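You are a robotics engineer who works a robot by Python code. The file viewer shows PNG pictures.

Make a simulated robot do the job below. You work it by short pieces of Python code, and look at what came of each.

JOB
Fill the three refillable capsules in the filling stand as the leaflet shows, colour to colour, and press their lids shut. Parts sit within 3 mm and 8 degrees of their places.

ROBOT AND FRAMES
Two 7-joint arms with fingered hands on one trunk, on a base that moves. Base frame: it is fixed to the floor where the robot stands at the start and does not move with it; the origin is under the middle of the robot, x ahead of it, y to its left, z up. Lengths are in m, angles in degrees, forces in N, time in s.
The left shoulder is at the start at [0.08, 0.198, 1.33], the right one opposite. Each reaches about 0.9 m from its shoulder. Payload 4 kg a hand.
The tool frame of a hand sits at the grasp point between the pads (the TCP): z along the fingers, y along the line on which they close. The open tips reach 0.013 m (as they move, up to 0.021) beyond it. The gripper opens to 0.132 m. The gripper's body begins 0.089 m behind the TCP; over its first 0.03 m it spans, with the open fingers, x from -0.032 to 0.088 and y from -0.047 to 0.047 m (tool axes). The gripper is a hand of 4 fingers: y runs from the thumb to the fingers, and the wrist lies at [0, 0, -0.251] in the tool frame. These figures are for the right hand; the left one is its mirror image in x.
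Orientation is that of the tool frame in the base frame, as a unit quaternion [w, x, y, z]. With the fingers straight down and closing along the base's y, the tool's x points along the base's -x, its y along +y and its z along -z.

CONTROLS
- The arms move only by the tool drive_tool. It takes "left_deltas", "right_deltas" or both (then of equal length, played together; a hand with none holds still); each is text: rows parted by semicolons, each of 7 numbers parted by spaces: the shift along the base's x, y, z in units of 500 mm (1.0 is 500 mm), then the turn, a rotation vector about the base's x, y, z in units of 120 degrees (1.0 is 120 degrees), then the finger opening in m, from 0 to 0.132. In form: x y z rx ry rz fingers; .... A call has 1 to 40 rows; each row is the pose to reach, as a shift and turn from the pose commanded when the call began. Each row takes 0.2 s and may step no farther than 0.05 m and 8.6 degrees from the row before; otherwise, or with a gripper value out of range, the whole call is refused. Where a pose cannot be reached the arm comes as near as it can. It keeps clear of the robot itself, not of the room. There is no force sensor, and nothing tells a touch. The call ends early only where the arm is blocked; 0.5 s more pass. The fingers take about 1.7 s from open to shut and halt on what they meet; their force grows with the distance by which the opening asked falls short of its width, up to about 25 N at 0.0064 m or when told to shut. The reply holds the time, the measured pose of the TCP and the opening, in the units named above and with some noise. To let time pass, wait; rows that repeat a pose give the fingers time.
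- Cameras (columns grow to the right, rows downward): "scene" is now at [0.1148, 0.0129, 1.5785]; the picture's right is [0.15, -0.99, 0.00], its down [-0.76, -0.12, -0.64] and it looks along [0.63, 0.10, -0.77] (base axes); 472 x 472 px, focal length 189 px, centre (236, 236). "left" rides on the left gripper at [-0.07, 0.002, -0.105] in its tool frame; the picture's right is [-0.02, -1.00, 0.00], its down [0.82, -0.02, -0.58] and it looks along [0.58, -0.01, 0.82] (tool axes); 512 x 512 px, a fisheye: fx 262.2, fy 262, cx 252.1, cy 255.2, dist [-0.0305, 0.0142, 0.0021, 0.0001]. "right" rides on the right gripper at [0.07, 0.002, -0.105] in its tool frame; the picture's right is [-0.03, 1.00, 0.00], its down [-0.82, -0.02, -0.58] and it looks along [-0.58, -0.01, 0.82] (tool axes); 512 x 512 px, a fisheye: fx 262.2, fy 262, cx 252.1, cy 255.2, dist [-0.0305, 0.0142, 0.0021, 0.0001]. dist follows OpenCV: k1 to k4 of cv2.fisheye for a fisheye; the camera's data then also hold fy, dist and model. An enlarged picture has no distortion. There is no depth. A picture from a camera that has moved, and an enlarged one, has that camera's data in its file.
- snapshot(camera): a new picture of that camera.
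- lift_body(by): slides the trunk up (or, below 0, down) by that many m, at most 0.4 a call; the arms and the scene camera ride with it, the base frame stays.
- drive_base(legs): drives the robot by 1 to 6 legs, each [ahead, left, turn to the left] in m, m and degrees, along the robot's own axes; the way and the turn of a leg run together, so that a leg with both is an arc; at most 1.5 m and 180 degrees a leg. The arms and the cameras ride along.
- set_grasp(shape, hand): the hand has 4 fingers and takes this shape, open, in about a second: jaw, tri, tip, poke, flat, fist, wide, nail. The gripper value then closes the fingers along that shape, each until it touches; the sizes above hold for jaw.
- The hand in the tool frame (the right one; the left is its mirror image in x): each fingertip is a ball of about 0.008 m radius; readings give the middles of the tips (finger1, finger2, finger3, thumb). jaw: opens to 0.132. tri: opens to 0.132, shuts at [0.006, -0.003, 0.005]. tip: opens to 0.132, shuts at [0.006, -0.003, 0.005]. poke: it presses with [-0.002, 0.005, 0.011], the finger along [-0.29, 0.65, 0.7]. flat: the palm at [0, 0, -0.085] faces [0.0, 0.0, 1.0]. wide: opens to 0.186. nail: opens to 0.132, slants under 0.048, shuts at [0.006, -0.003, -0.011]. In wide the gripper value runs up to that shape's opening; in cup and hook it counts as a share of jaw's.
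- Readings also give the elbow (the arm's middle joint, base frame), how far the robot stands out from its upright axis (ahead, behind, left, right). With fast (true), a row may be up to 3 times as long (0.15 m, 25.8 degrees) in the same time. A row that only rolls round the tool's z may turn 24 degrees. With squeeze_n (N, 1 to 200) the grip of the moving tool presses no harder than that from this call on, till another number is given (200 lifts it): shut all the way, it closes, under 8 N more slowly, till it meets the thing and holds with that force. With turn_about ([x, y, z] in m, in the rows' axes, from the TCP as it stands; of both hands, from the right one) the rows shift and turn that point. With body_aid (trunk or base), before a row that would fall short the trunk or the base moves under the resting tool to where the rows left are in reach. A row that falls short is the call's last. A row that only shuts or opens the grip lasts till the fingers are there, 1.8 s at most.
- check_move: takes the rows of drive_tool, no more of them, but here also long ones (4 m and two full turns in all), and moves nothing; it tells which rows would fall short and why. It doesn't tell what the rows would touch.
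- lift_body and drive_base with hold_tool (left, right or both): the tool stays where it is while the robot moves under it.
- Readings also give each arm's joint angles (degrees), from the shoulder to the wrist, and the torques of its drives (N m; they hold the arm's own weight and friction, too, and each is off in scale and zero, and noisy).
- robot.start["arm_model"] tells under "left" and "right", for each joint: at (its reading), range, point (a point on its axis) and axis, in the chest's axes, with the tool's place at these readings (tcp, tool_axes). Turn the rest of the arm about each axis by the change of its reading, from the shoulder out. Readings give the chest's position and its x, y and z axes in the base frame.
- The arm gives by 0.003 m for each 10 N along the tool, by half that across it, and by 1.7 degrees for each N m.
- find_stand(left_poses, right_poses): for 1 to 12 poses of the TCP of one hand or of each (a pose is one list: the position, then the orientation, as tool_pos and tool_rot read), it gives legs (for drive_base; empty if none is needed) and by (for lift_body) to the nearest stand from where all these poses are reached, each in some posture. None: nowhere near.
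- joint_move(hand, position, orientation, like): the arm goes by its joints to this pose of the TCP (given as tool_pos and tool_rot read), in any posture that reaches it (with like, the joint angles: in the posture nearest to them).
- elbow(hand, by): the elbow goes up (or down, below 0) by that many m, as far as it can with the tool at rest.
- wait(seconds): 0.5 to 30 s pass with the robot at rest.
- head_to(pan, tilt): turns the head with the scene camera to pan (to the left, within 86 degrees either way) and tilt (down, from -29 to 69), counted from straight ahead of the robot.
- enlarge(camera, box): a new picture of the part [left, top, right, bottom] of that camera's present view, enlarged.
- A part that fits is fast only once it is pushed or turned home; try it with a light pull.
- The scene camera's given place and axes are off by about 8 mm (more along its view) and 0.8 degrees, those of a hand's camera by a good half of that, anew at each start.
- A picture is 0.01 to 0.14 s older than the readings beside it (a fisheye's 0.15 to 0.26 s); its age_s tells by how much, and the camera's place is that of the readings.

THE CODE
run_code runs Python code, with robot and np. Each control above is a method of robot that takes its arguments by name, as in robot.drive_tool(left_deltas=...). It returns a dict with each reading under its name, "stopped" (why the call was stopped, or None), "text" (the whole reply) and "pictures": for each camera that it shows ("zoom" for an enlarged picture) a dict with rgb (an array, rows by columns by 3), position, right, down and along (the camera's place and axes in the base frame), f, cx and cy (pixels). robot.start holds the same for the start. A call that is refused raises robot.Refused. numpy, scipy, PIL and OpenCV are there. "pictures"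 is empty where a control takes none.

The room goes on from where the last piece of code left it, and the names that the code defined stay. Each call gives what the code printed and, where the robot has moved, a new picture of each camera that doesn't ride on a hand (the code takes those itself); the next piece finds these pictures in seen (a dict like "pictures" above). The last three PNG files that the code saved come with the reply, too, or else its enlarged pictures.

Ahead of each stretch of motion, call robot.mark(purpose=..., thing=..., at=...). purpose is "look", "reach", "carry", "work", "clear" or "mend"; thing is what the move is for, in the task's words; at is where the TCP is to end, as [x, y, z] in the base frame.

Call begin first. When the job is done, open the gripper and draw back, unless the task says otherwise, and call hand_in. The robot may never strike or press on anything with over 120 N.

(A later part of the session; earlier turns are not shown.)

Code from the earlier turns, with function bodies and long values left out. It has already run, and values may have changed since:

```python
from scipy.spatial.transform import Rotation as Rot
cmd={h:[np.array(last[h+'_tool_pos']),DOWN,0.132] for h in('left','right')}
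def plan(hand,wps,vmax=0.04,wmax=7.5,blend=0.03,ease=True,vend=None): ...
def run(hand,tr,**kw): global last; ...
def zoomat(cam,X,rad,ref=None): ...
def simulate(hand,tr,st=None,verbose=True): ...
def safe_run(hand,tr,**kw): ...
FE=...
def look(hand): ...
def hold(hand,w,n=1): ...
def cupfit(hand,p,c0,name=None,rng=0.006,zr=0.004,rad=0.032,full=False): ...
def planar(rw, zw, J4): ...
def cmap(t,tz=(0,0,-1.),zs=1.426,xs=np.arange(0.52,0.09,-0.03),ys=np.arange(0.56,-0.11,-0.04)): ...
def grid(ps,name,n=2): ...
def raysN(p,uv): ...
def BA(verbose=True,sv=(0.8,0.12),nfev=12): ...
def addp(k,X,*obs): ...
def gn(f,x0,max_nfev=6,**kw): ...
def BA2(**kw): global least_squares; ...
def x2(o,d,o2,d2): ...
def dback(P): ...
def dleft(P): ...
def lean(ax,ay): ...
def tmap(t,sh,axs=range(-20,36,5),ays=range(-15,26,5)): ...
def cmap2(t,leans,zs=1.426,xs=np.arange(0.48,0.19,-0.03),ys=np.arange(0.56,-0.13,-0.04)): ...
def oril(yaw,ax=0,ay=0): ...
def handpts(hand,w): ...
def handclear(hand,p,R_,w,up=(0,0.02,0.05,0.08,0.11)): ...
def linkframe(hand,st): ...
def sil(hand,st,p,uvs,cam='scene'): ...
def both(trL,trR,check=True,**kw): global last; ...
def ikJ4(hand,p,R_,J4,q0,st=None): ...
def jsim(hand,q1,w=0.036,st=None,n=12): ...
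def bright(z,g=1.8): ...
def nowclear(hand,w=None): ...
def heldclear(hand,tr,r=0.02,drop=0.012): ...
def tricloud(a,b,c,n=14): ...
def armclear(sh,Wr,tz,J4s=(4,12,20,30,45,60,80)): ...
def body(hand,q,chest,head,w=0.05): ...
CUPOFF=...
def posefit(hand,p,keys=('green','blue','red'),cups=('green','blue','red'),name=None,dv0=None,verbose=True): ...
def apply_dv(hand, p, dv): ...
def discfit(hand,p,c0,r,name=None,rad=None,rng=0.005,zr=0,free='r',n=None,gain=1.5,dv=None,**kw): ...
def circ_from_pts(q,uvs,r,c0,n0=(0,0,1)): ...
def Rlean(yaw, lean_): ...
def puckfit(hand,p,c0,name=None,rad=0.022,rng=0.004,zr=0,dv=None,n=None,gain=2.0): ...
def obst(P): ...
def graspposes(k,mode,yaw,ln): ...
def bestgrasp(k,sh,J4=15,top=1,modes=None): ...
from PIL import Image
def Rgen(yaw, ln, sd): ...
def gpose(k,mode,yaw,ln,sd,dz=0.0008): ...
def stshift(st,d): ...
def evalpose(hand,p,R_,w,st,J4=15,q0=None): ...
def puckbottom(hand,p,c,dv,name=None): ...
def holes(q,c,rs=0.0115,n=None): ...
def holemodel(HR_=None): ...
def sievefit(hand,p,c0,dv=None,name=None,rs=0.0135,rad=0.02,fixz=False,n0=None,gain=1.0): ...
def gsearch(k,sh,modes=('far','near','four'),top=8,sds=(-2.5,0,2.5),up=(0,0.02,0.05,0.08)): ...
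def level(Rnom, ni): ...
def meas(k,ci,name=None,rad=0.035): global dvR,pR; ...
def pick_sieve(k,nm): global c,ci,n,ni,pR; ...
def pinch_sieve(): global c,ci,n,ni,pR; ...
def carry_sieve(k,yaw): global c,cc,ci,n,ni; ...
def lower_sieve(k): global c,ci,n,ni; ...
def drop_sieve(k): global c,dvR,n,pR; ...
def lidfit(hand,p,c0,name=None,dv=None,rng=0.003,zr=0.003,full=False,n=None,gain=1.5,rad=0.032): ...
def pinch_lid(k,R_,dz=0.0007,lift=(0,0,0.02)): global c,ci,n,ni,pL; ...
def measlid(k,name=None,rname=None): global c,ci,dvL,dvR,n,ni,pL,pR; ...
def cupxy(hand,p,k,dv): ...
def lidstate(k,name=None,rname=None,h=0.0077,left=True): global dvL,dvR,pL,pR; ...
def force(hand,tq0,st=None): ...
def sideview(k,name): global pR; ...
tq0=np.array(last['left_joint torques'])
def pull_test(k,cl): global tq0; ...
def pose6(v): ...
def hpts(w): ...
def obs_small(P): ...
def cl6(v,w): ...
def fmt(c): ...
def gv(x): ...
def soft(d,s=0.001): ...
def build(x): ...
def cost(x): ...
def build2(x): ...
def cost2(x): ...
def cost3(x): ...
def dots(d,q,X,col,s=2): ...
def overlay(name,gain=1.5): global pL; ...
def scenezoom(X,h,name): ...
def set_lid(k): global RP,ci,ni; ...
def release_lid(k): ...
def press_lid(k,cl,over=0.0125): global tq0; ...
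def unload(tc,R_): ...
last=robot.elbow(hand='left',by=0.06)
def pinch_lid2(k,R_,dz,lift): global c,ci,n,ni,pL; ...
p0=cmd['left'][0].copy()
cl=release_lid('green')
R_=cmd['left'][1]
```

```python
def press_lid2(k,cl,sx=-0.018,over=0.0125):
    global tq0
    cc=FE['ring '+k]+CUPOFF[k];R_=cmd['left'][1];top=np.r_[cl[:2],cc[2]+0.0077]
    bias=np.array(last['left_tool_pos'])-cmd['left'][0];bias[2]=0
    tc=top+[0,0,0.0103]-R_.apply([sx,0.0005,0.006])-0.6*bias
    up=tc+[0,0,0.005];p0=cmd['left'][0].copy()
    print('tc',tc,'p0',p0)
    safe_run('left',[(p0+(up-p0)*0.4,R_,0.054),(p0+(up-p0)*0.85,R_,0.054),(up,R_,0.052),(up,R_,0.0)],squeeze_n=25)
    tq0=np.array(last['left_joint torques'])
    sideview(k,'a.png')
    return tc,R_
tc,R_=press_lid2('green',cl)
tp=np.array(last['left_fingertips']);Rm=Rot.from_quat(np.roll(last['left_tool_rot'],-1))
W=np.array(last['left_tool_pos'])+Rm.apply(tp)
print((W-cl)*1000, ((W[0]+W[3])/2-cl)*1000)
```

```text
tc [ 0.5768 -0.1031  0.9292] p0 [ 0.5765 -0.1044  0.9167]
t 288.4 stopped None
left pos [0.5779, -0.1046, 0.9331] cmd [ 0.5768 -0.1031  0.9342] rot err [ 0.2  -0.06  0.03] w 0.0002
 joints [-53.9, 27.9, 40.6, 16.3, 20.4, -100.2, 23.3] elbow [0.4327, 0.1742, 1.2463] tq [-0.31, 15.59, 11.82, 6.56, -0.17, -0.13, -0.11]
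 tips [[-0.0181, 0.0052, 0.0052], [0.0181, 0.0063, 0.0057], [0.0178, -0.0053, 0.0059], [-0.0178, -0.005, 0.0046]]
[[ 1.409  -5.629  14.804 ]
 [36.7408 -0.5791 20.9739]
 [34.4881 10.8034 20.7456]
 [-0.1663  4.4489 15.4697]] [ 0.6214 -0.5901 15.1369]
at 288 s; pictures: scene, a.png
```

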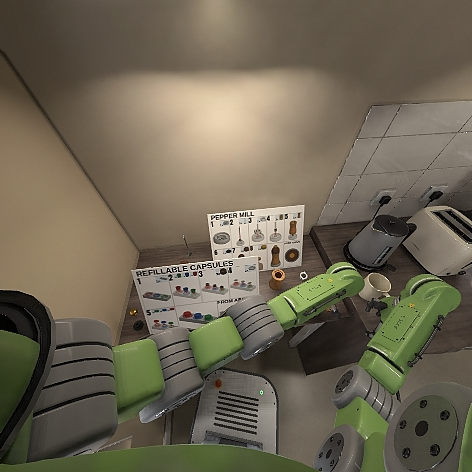

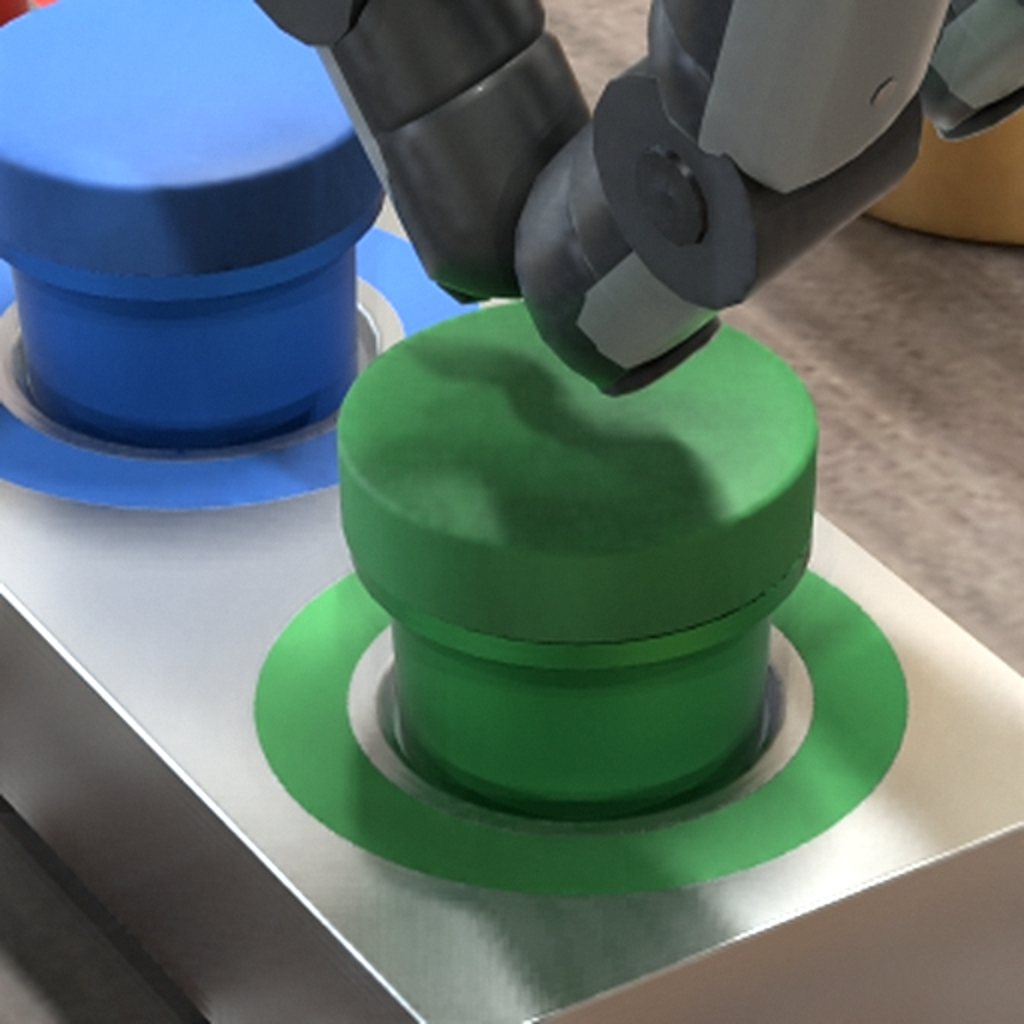

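```python
safe_run('left',plan('left',[(tc,R_,0.0),(tc+[-0.0005,0.0007,-0.0125],R_,0.0)],vmax=0.004,blend=0));force('left',tq0)
sideview('green','b.png')
tp=np.array(last['left_fingertips']);Rm=Rot.from_quat(np.roll(last['left_tool_rot'],-1))
W=np.array(last['left_tool_pos'])+Rm.apply(tp)
print((W-cl)*1000, ((W[0]+W[3])/2-cl)*1000)
```

```text
t 290.1 stopped None
left pos [0.5776, -0.1073, 0.9272] cmd [ 0.5763 -0.1024  0.9167] rot err [ 0.07  0.27 -0.09] w 0.0002
 joints [-53.7, 30.7, 36.8, 15.5, 19.8, -98.0, 22.2] elbow [0.4357, 0.167, 1.2457] tq [0.25, 6.24, 3.74, 1.31, 0.22, 1.13, -0.05]
 tips [[-0.0182, 0.004, 0.005], [0.018, 0.0048, 0.0055], [0.0183, -0.0035, 0.005], [-0.0178, -0.0049, 0.0041]]
  force up 16.9 3d [-1.  -0.5 16.8]
[[ 0.7071 -7.1557  9.1936]
 [36.0336 -1.8709 15.147 ]
 [34.8243  6.3427 15.6986]
 [-0.5775  1.6535 10.1571]] [ 0.0648 -2.7511  9.6754]
at 290 s; pictures: scene, b.png
```

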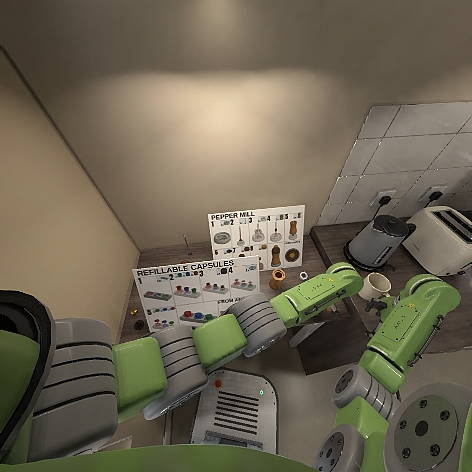

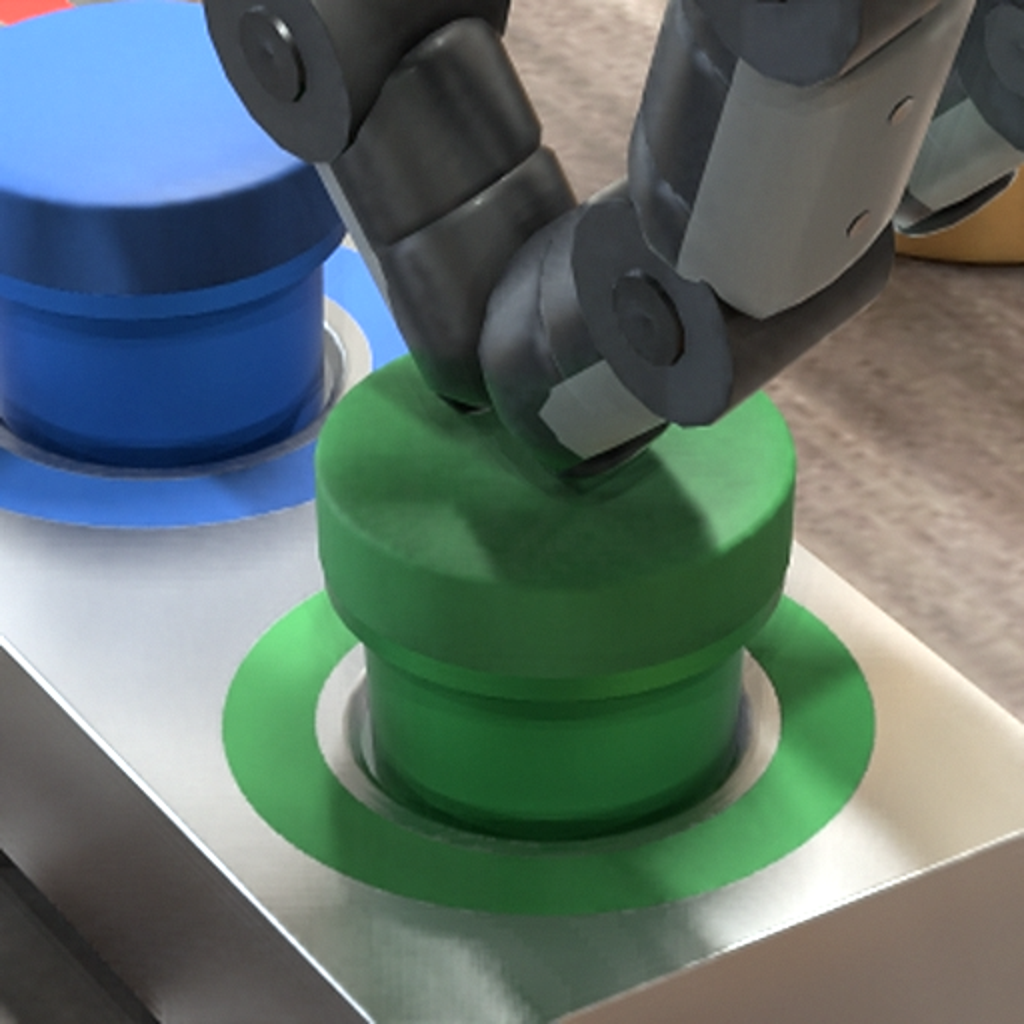

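```python
safe_run('left',[(tc+[-0.0006,0.0009,-0.0145],R_,0.0)]);force('left',tq0)
unload(tc,R_)
cl=lidstate('green','a.png',None)
sideview('green','b.png');nowclear('left')
```

```text
t 290.5 stopped None
left pos [0.5774, -0.1074, 0.9271] cmd [ 0.5762 -0.1022  0.9147] rot err [-0.05  0.37 -0.1 ] w 0.0002
 joints [-53.7, 30.7, 36.8, 15.5, 19.8, -97.9, 22.2] elbow [0.4381, 0.17, 1.2504] tq [-1.24, 5.24, 3.13, 0.78, 0.46, 1.24, 0.0]
 tips [[-0.0182, 0.004, 0.005], [0.018, 0.0048, 0.0055], [0.0183, -0.0035, 0.005], [-0.0178, -0.0049, 0.0041]]
  force up 18.5 3d [ 2.3 -2.  16.2]
t 292.4 stopped None
left pos [0.5768, -0.1047, 0.9349] cmd [ 0.5768 -0.1031  0.9342] rot err [ 0.56  0.08 -0.17] w 0.0473
 joints [-53.9, 28.5, 40.2, 15.7, 20.2, -100.2, 23.3] elbow [0.4359, 0.174, 1.2455] tq [-0.26, 16.19, 11.55, 6.4, -0.2, -0.07, -0.14]
 tips [[-0.0183, 0.0318, 0.0049], [0.0183, 0.0309, 0.0049], [0.0182, -0.0327, 0.005], [-0.0177, -0.0319, 0.0047]]
  fit3 [ 0.561  -0.1079  0.9101] tilt [0.49 0.84] 108 / 115 sd 0.079
 L: lid off [0.06 0.17 8.03]
 clear now [(0.019, 'cups', 'tip'), (0.031, 'stand', 'tip'), (0.063, 'body', 'finger')] trunk [-0.832, 0.008]
at 292 s; pictures: scene, a.png, b.png
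```

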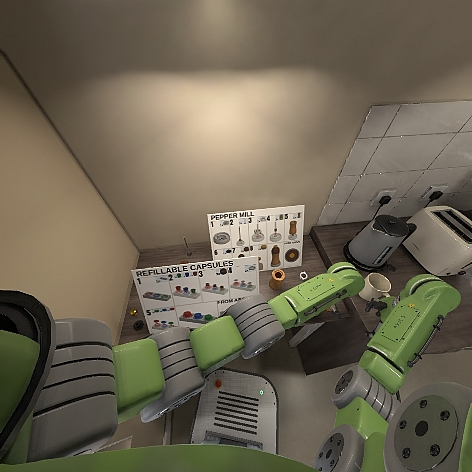

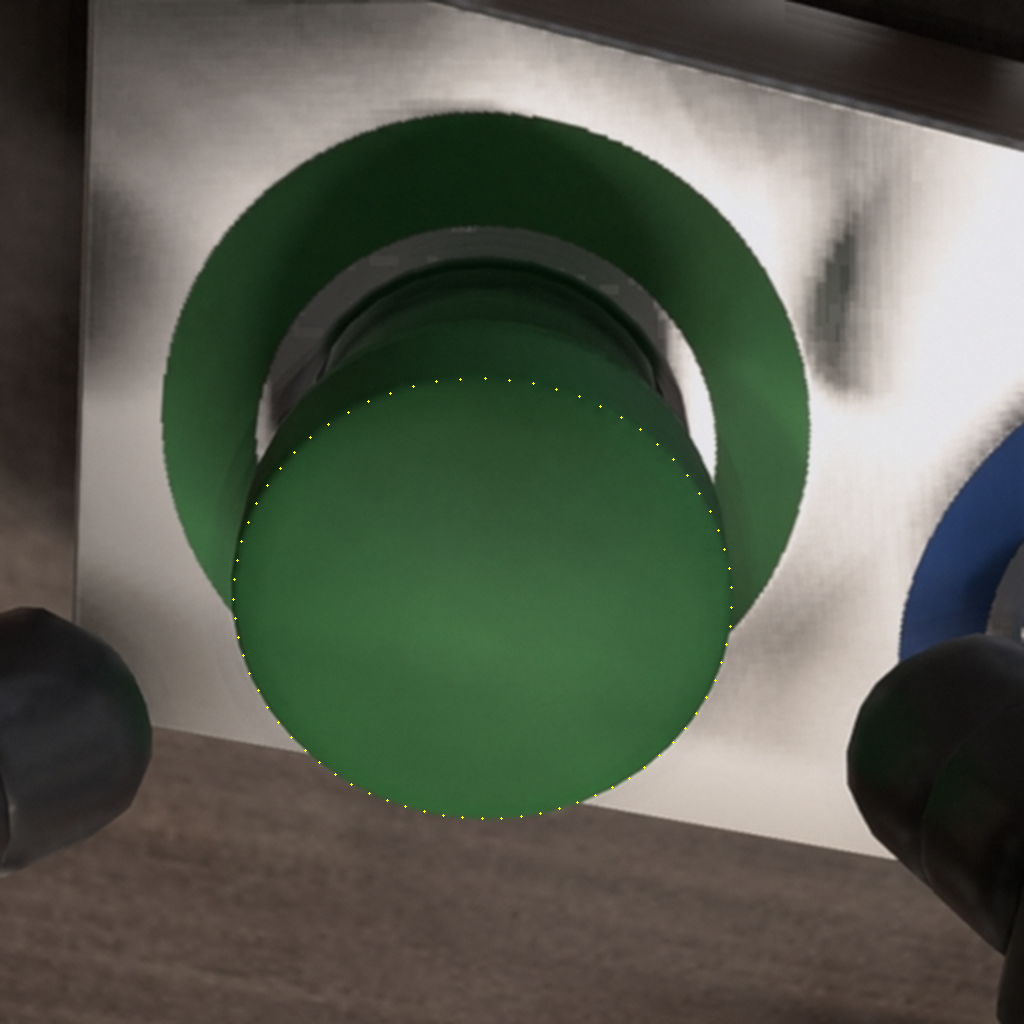

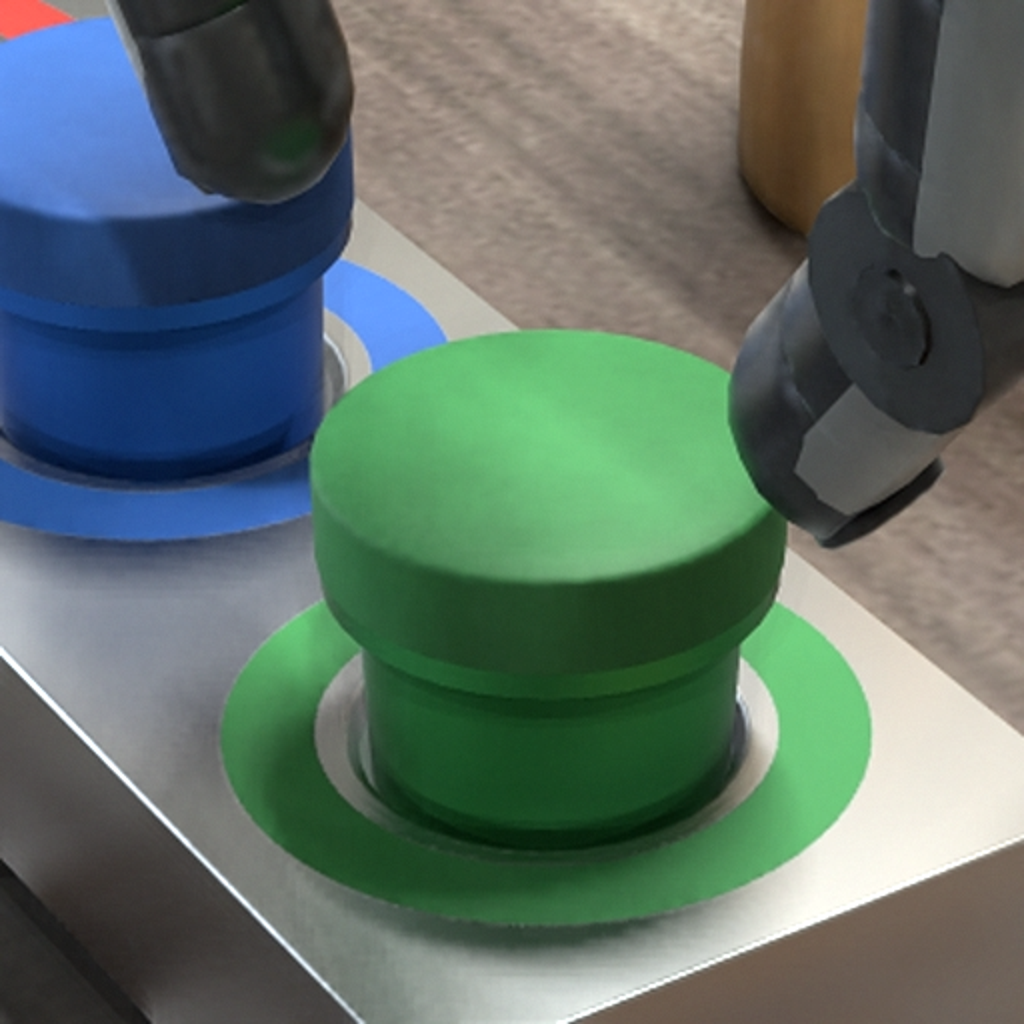

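```python
def pull_test2(k,cl,sx=-0.018):
    global tq0
    R_=cmd['left'][1];cc=FE['ring '+k]+CUPOFF[k];top=np.r_[cl[:2],cc[2]+0.0078];t=top-R_.apply([sx,0,0.004])+[-0.0003,0.0006,0]
    robot.mark(purpose='work',thing='%s lid, light trial pull'%k,at=t.round(3).tolist())
    safe_run('left',plan('left',[(t,R_,0.048)],vmax=0.009)+[(t,R_,0.032)],squeeze_n=4)
    tq0=np.array(last['left_joint torques']);sideview(k,'a.png')
    run('left',[(t+[0,0,0.002],R_,0.032),(t+[0,0,0.0045],R_,0.032)]);force('left',tq0);sideview(k,'b.png')
    return t,R_
tT,R_=pull_test2('green',cl)
```

```text
t 294.6 stopped None
left pos [0.5796, -0.104, 0.9169] cmd [ 0.5774 -0.1044  0.9171] rot err [ 0.2   0.13 -0.17] w 0.0315
 joints [-53.9, 30.8, 35.6, 15.3, 18.6, -96.6, 22.3] elbow [0.4344, 0.1671, 1.2445] tq [-0.28, 15.57, 11.79, 6.44, -0.14, -0.21, -0.11]
 tips [[-0.0178, 0.0247, 0.0053], [0.0175, 0.0182, 0.0029], [0.0179, -0.0167, 0.0032], [-0.0184, -0.0248, 0.0046]]
t 295.5 stopped None
left pos [0.5785, -0.104, 0.9214] cmd [ 0.5774 -0.1044  0.9216] rot err [ 0.2   0.13 -0.17] w 0.0318
 joints [-53.9, 30.1, 37.0, 15.4, 19.0, -97.6, 22.5] elbow [0.4378, 0.1708, 1.2443] tq [-0.32, 16.33, 11.48, 6.41, -0.22, -0.11, -0.12]
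 tips [[-0.0189, 0.0264, 0.0046], [0.0186, 0.023, 0.005], [0.0176, -0.0216, 0.0047], [-0.0177, -0.0255, 0.0065]]
  force up -0.4 3d [-1.5  3.5  2.9]
at 296 s; pictures: scene, a.png, b.png
```

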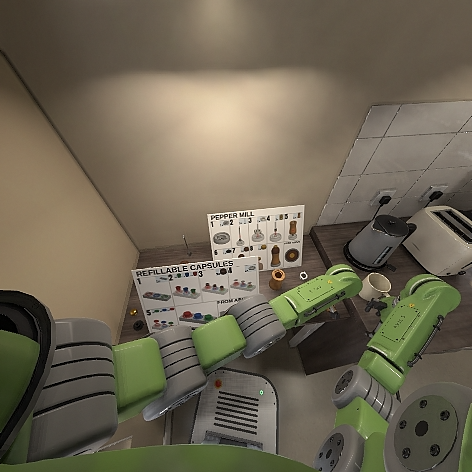

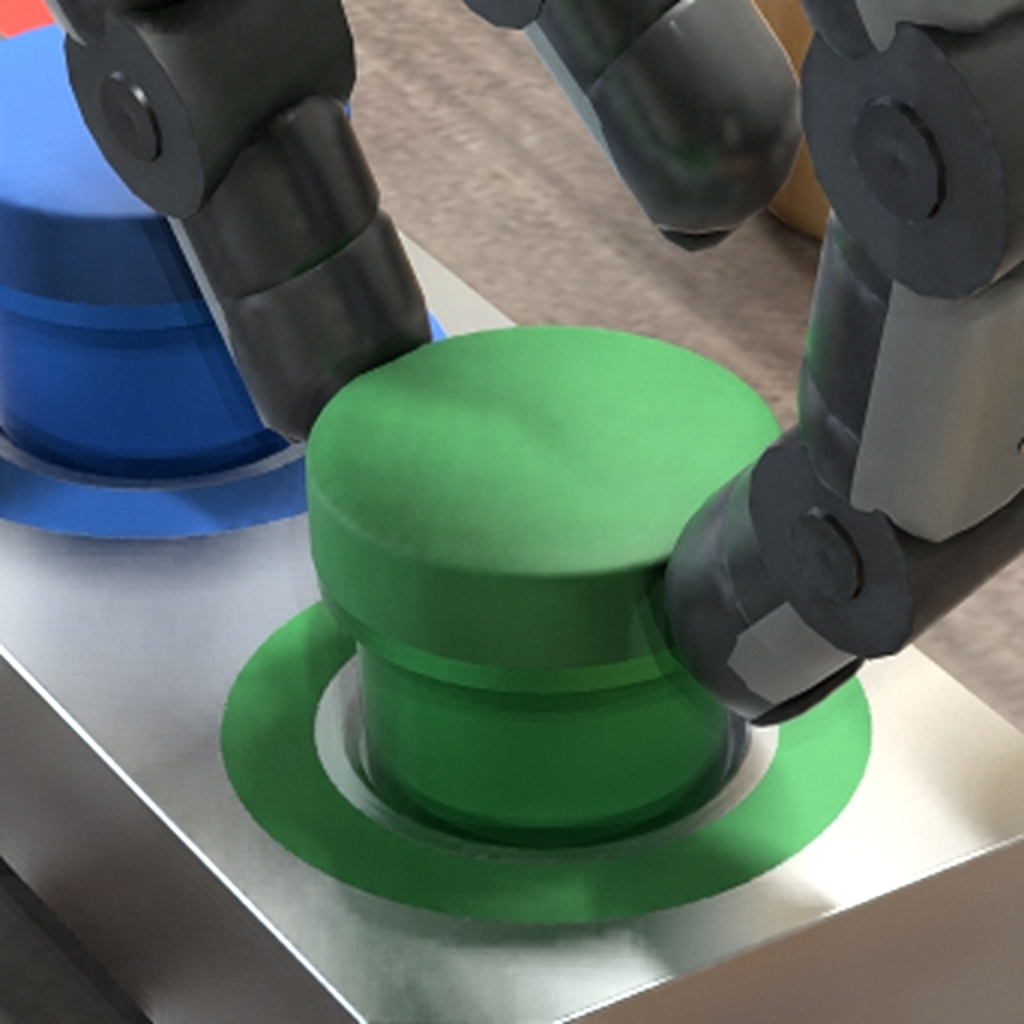

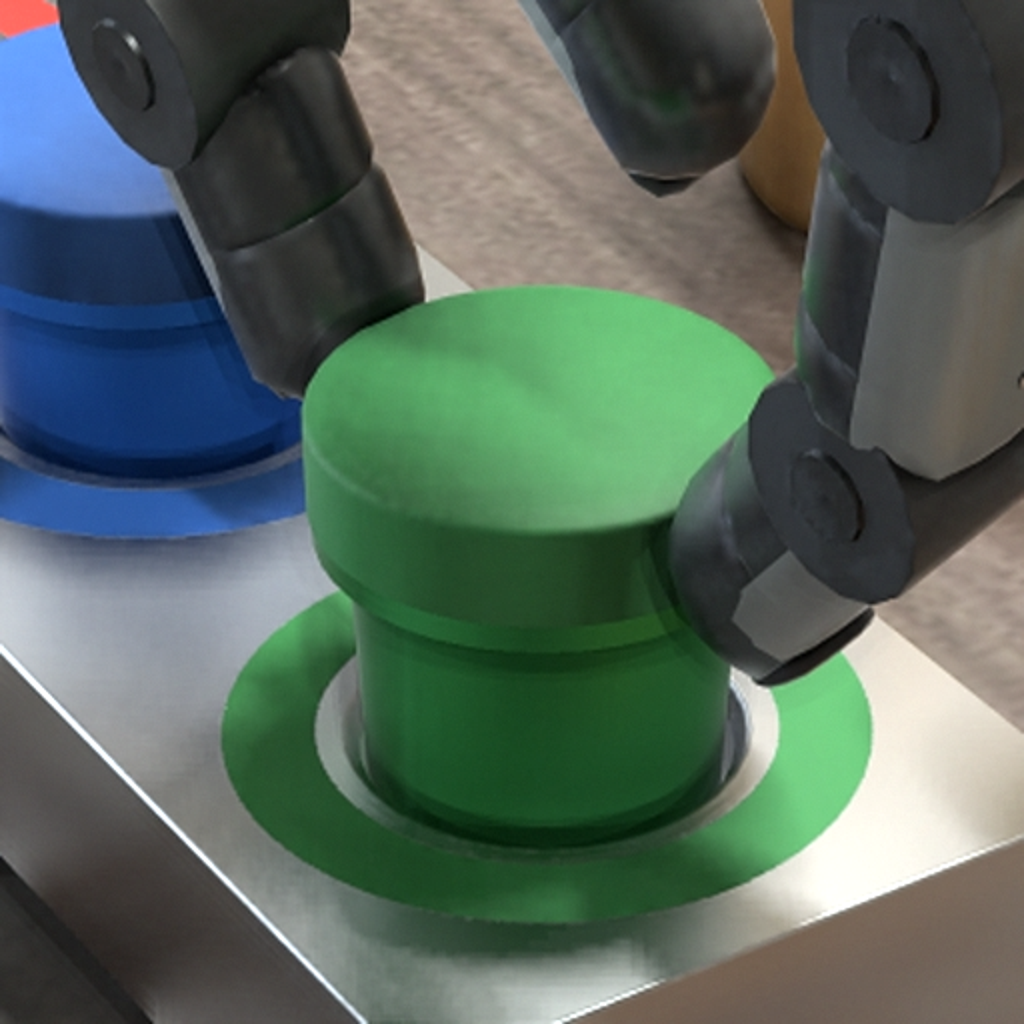

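```python
robot.mark(purpose='carry',thing='green capsule, back onto its seat',at=tT.round(3).tolist())
run('left',[(tT+[0,0,0.002],R_,0.032),(tT+[0.0002,-0.0001,-0.0005],R_,0.032)])
robot.mark(purpose='clear',thing='green capsule',at=(tT+[0,0,0.07]).round(3).tolist())
run('left',hold('left',0.054,3))
cl=lidstate('green','a.png',None);sideview('green','b.png')
p0=cmd['left'][0].copy()
print(last['left_joint angles'],last['right_tool_pos'])
for tgt in ([0.50,-0.03,1.04],[0.49,-0.05,1.03],[0.48,0.0,1.05]):
    tr=plan('left',[(p0+[0,0,0.055],R_,0.06),(tgt,R_,0.07)],vmax=0.03,blend=0.03)
    print(tgt);simulate('left',tr,verbose=True)
```

```text
t 297.1 stopped None
left pos [0.5784, -0.104, 0.9157] cmd [ 0.5776 -0.1045  0.9166] rot err [ 0.2   0.13 -0.17] w 0.0325
 joints [-53.9, 30.7, 35.7, 15.3, 18.6, -96.6, 22.2] elbow [0.4347, 0.17, 1.2457] tq [0.01, 14.74, 10.93, 6.11, -0.15, -0.22, -0.14]
 tips [[-0.0182, 0.0245, 0.0051], [0.0186, 0.023, 0.005], [0.0176, -0.0216, 0.0047], [-0.0176, -0.0247, 0.0045]]
t 298.9 stopped None
left pos [0.5793, -0.1047, 0.9143] cmd [ 0.5776 -0.1045  0.9166] rot err [ 0.2   0.13 -0.17] w 0.0538
 joints [-53.9, 30.7, 35.6, 15.3, 18.5, -96.5, 22.2] elbow [0.4347, 0.17, 1.2457] tq [-0.35, 15.81, 11.59, 6.44, -0.18, -0.14, -0.11]
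 tips [[-0.0182, 0.0346, 0.0052], [0.018, 0.0339, 0.005], [0.0178, -0.0348, 0.005], [-0.0176, -0.0348, 0.0047]]
  fit3 [ 0.5606 -0.1076  0.91  ] tilt [0.34 0.93] 101 / 113 sd 0.083
 L: lid off [-0.27  0.53  7.97]
[-53.9, 30.7, 35.6, 15.3, 18.5, -96.5, 22.2] [0.4505, -0.2817, 0.9614]
[0.5, -0.03, 1.04]
0 [ 0.5772 -0.1043  0.9278] [-54.  29.  39.  16.  20. -99.  23.] 0.0 0.0 [(0.013, 'cups', 'tip'), (0.024, 'stand', 'tip')]
1 [ 0.5767 -0.1038  0.9523] [ -54.   27.   44.   16.   22. -103.   24.] 0.0 0.0 [(0.035, 'cups', 'tip'), (0.048, 'stand', 'tip')]
2 [ 0.5706 -0.0979  0.9726] [ -54.   23.   51.   16.   24. -108.   26.] 0.0 0.0 [(0.054, 'cups', 'tip'), (0.066, 'body', 'tip')]
3 [ 0.5579 -0.0856  0.9879] [ -55.   16.   59.   18.   26. -112.   29.] 0.0 0.0 [(0.069, 'cups', 'tip'), (0.075, 'body', 'tip')]
4 [ 0.5428 -0.0712  1.0014] [ -56.   10.   66.   20.   28. -117.   32.] 0.0 0.0 [(0.083, 'cups', 'tip'), (0.089, 'body', 'tip')]
5 [ 0.5278 -0.0567  1.0149] [ -57.    4.   74.   21.   31. -120.   35.] 0.0 0.0 [(0.099, 'cups', 'tip'), (0.107, 'body', 'tip')]
6 [ 0.5128 -0.0423  1.0285] [ -59.   -2.   80.   22.   33. -124.   38.] 0.0 0.0 [(0.115, 'leaf', 'finger'), (0.117, 'cups', 'tip')]
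7 [ 0.5038 -0.0336  1.0366] [ -60.   -6.   84.   23.   34. -126.   39.] 0.0 0.0 [(0.118, 'leaf', 'tip'), (0.127, 'cups', 'tip')]
8 [ 0.5  -0.03  1.04] [ -60.   -7.   86.   23.   34. -127.   40.] 0.0 0.0 [(0.12, 'leaf', 'tip'), (0.13, 'cups', 'tip')]
worst (0.013, 'cups', 'tip', 0)
[0.49, -0.05, 1.03]
0 [ 0.5772 -0.1043  0.9291] [-54.  29.  39.  16.  20. -99.  23.] 0.0 0.0 [(0.014, 'cups', 'tip'), (0.025, 'stand', 'tip')]
1 [ 0.576  -0.1035  0.9556] [ -54.   26.   45.   16.   22. -104.   24.] 0.0 0.0 [(0.038, 'cups', 'tip'), (0.052, 'stand', 'tip')]
2 [ 0.5661 -0.0973  0.9762] [ -55.   22.   52.   17.   24. -109.   27.] 0.0 0.0 [(0.058, 'cups', 'tip'), (0.07, 'body', 'tip')]
3 [ 0.5473 -0.0856  0.9909] [ -56.   15.   60.   18.   27. -113.   30.] 0.0 0.0 [(0.073, 'cups', 'tip'), (0.085, 'body', 'tip')]
4 [ 0.5272 -0.0731  1.0046] [ -58.    9.   68.   19.   29. -118.   34.] 0.0 0.0 [(0.089, 'cups', 'tip'), (0.101, 'stand', 'tip')]
5 [ 0.5071 -0.0606  1.0183] [ -60.    3.   75.   20.   31. -121.   37.] 0.0 0.0 [(0.107, 'cups', 'tip'), (0.118, 'stand', 'tip')]
6 [ 0.495  -0.0531  1.0266] [ -61.    0.   79.   21.   32. -124.   40.] 0.0 0.0 [(0.117, 'cups', 'tip'), (0.129, 'stand', 'tip')]
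7 [ 0.49 -0.05  1.03] [ -62.   -1.   80.   21.   33. -124.   41.] 0.0 0.0 [(0.121, 'cups', 'tip'), (0.133, 'stand', 'tip')]
worst (0.014, 'cups', 'tip', 0)
[0.48, 0.0, 1.05]
0 [ 0.5772 -0.1043  0.9285] [-54.  29.  39.  16.  20. -99.  23.] 0.0 0.0 [(0.013, 'cups', 'tip'), (0.025, 'stand', 'tip')]
1 [ 0.5765 -0.1035  0.954 ] [ -54.   27.   45.   16.   22. -104.   24.] 0.0 0.0 [(0.037, 'cups', 'tip'), (0.05, 'stand', 'tip')]
2 [ 0.5695 -0.0959  0.9741] [ -54.   22.   52.   17.   24. -108.   26.] 0.0 0.0 [(0.056, 'cups', 'tip'), (0.066, 'body', 'tip')]
3 [ 0.5555 -0.081   0.9882] [ -55.   15.   60.   19.   27. -113.   29.] 0.0 0.0 [(0.069, 'cups', 'tip'), (0.076, 'body', 'tip')]
4 [ 0.5399 -0.0643  1.0009] [ -56.    7.   68.   21.   29. -117.   32.] 0.0 0.0 [(0.083, 'cups', 'tip'), (0.091, 'body', 'tip')]
5 [ 0.5244 -0.0476  1.0137] [ -58.    0.   76.   22.   31. -121.   35.] 0.0 0.0 [(0.099, 'cups', 'tip'), (0.107, 'leaf', 'finger')]
6 [ 0.5088 -0.0309  1.0264] [ -59.   -6.   83.   24.   33. -125.   38.] 0.0 0.0 [(0.11, 'leaf', 'tip'), (0.116, 'cups', 'tip')]
7 [ 0.4932 -0.0142  1.0392] [ -60.  -13.   89.   26.   35. -128.   41.] 0.0 0.0 [(0.116, 'leaf', 'tip'), (0.129, 'cups', 'tip')]
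8 [ 0.4839 -0.0042  1.0468] [ -61.  -17.   93.   27.   36. -130.   43.] 0.0 0.0 [(0.122, 'leaf', 'tip'), (0.138, 'cups', 'tip')]
9 [0.48 0.   1.05] [ -62.  -18.   94.   28.   37. -131.   44.] 0.0 0.0 [(0.125, 'leaf', 'tip'), (0.142, 'cups', 'tip')]
worst (0.013, 'cups', 'tip', 0)
at 299 s; pictures: scene, a.png, b.png
```

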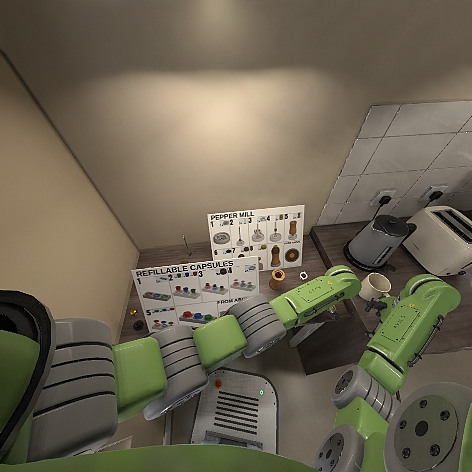

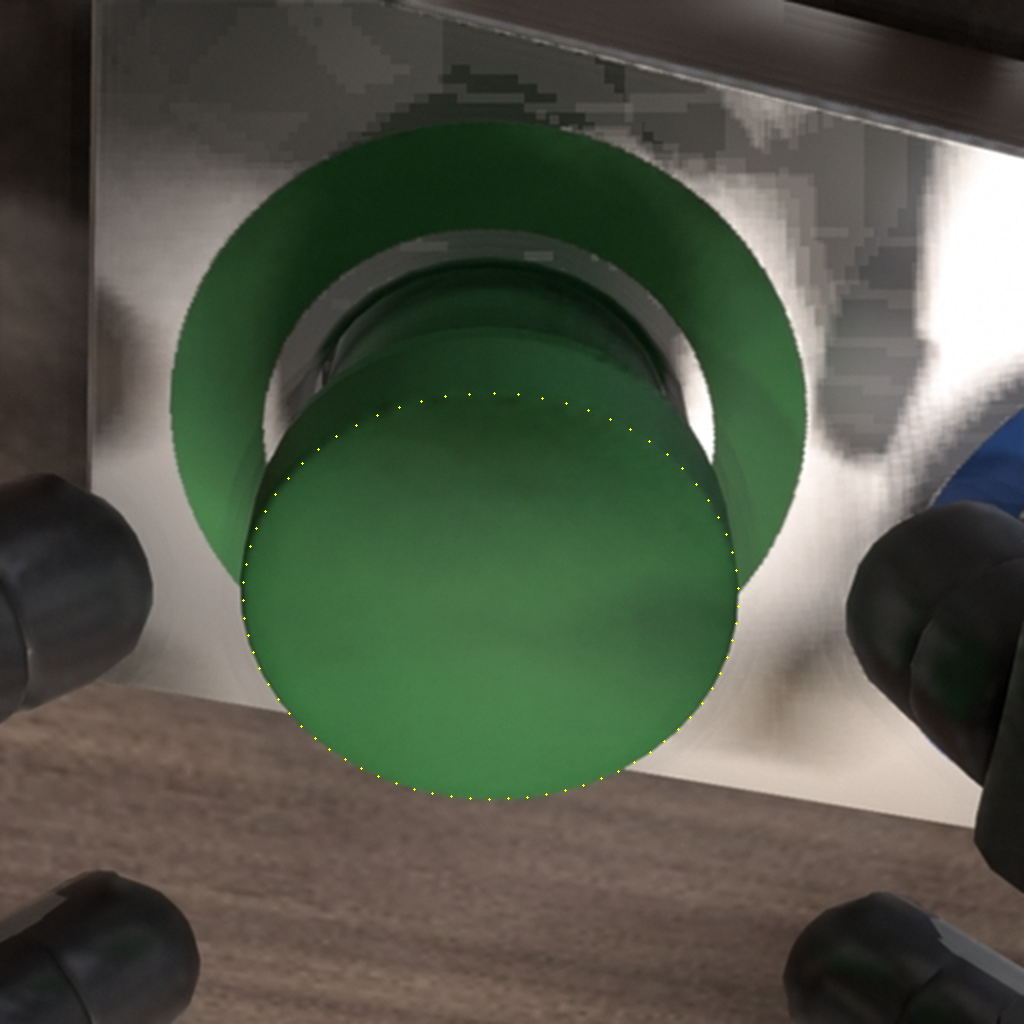

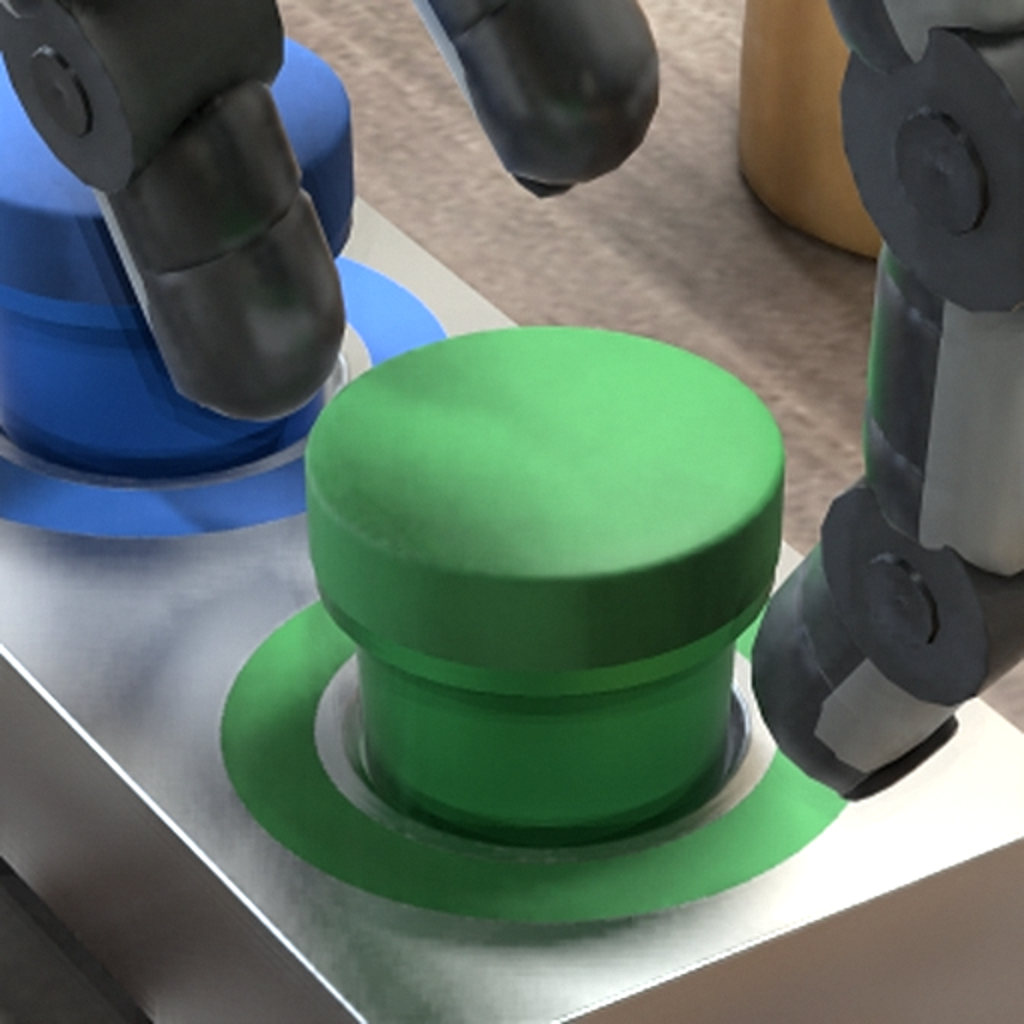

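```python
tgt=[0.495,-0.04,1.035]
robot.mark(purpose='clear',thing='filled capsules in the stand',at=tgt)
tr=plan('left',[(p0+[0,0,0.055],R_,0.056),(tgt,R_,0.08)],vmax=0.028,blend=0.03)
safe_run('left',tr)
pL=look('left');pR=look('right')
Image.fromarray(pL['rgb']).resize((1024,1024),Image.BICUBIC).save('a.png')
c_=FE['ring blue']+[0,0,0.015]
zz=zoomat('left',c_,0.12,pL);Image.fromarray(np.clip(zz['rgb'].astype(float)*1.3,0,255).astype(np.uint8)).resize((1024,1024),Image.BICUBIC).save('b.png')
zz=zoomat('right',c_+[0,-0.015,0],0.09,pR);Image.fromarray(np.clip(zz['rgb'][::-1,::-1].astype(float)*1.3,0,255).astype(np.uint8)).resize((1024,1024),Image.BICUBIC).save('c.png')
```

```text
t 301.2 stopped None
left pos [0.4966, -0.0402, 1.0355] cmd [ 0.495 -0.04   1.035] rot err [ 0.1   0.   -0.18] w 0.0783
 joints [-60.9, -3.7, 84.0, 20.4, 33.1, -125.1, 40.2] elbow [0.3869, 0.2539, 1.262] tq [-0.11, 11.71, 11.75, 6.56, -0.1, -0.25, -0.08]
 tips [[-0.0178, 0.0483, 0.0059], [0.0176, 0.048, 0.005], [0.018, -0.0472, 0.0059], [-0.0179, -0.0485, 0.0043]]
at 301 s; pictures: scene, a.png, b.png, c.png
```

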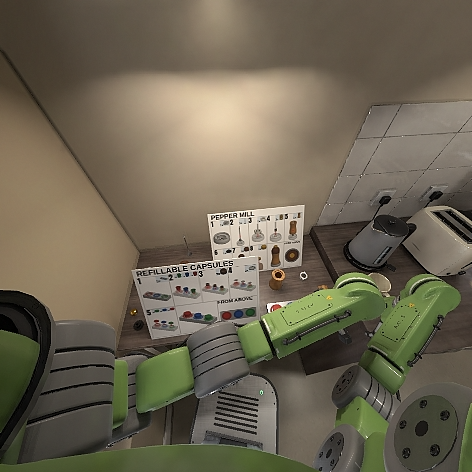

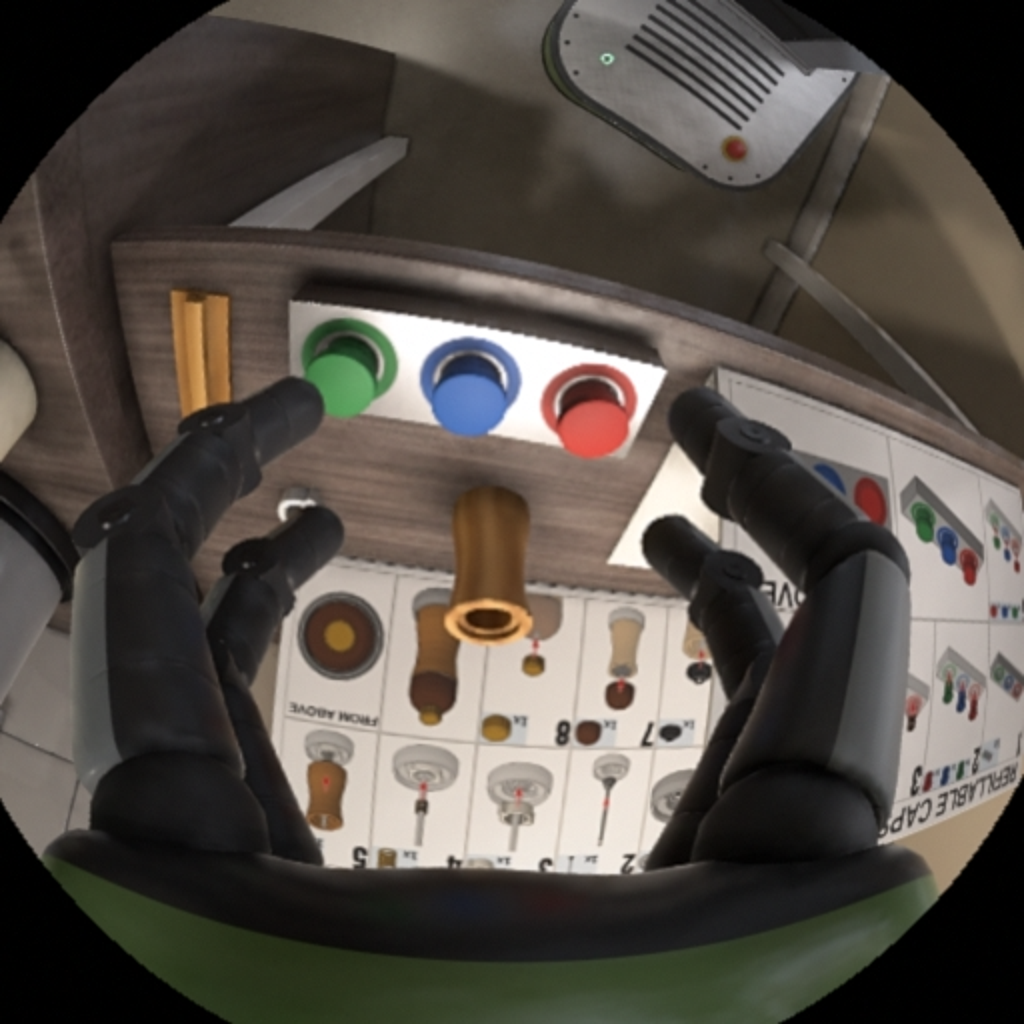

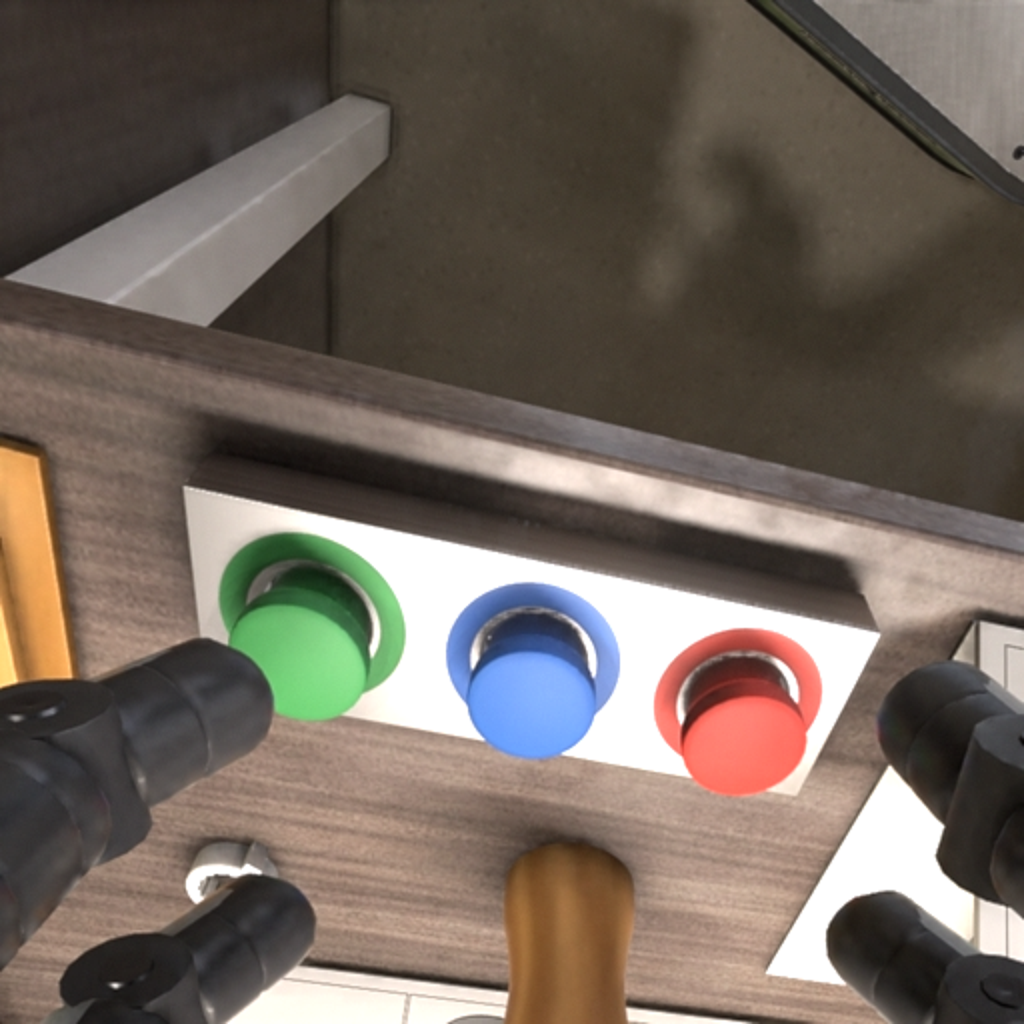

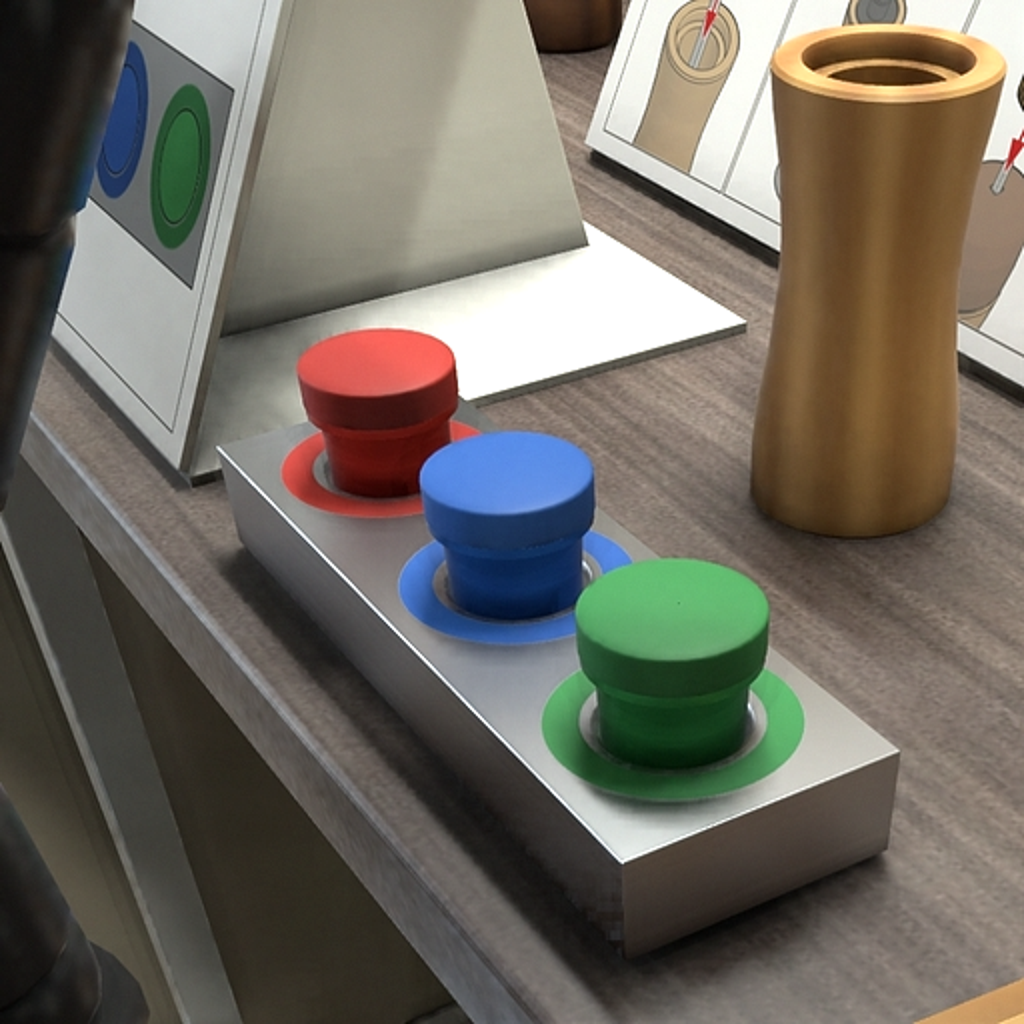

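```python
for k in ('green','blue','red'):
    try:
        print(k);lidstate(k,None,None)
    except Exception as e: print('fit failed',e)
r=robot.enlarge(camera='scene',box=[125,245,275,345]);Image.fromarray(r['pictures']['zoom']['rgb']).resize((1200,800),Image.BICUBIC).save('a.png')
r=robot.enlarge(camera='scene',box=[110,180,400,380]);print(r['pictures']['zoom']['rgb'].shape);Image.fromarray(r['pictures']['zoom']['rgb']).resize((1160,800),Image.BICUBIC).save('b.png')
Image.fromarray(robot.start['pictures']['scene']['rgb']).resize((1024,1024),Image.BICUBIC).save('c.png')
```

```text
green
  fit3 [ 0.5601 -0.1074  0.9107] tilt [0.58 1.1 ] 95 / 96 sd 0.111
 L: lid off [-0.81  0.74  8.7 ]
blue
  fit3 [ 0.5605 -0.0421  0.9115] tilt [0.59 0.53] 112 / 115 sd 0.065
 L: lid off [-1.92  0.1   9.6 ]
red
  fit3 [0.5623 0.0222 0.911 ] tilt [0.52 0.46] 113 / 117 sd 0.063
 L: lid off [-1.29 -1.54  9.17]
(472, 472, 3)
at 301 s; pictures: a.png, b.png, c.png
```

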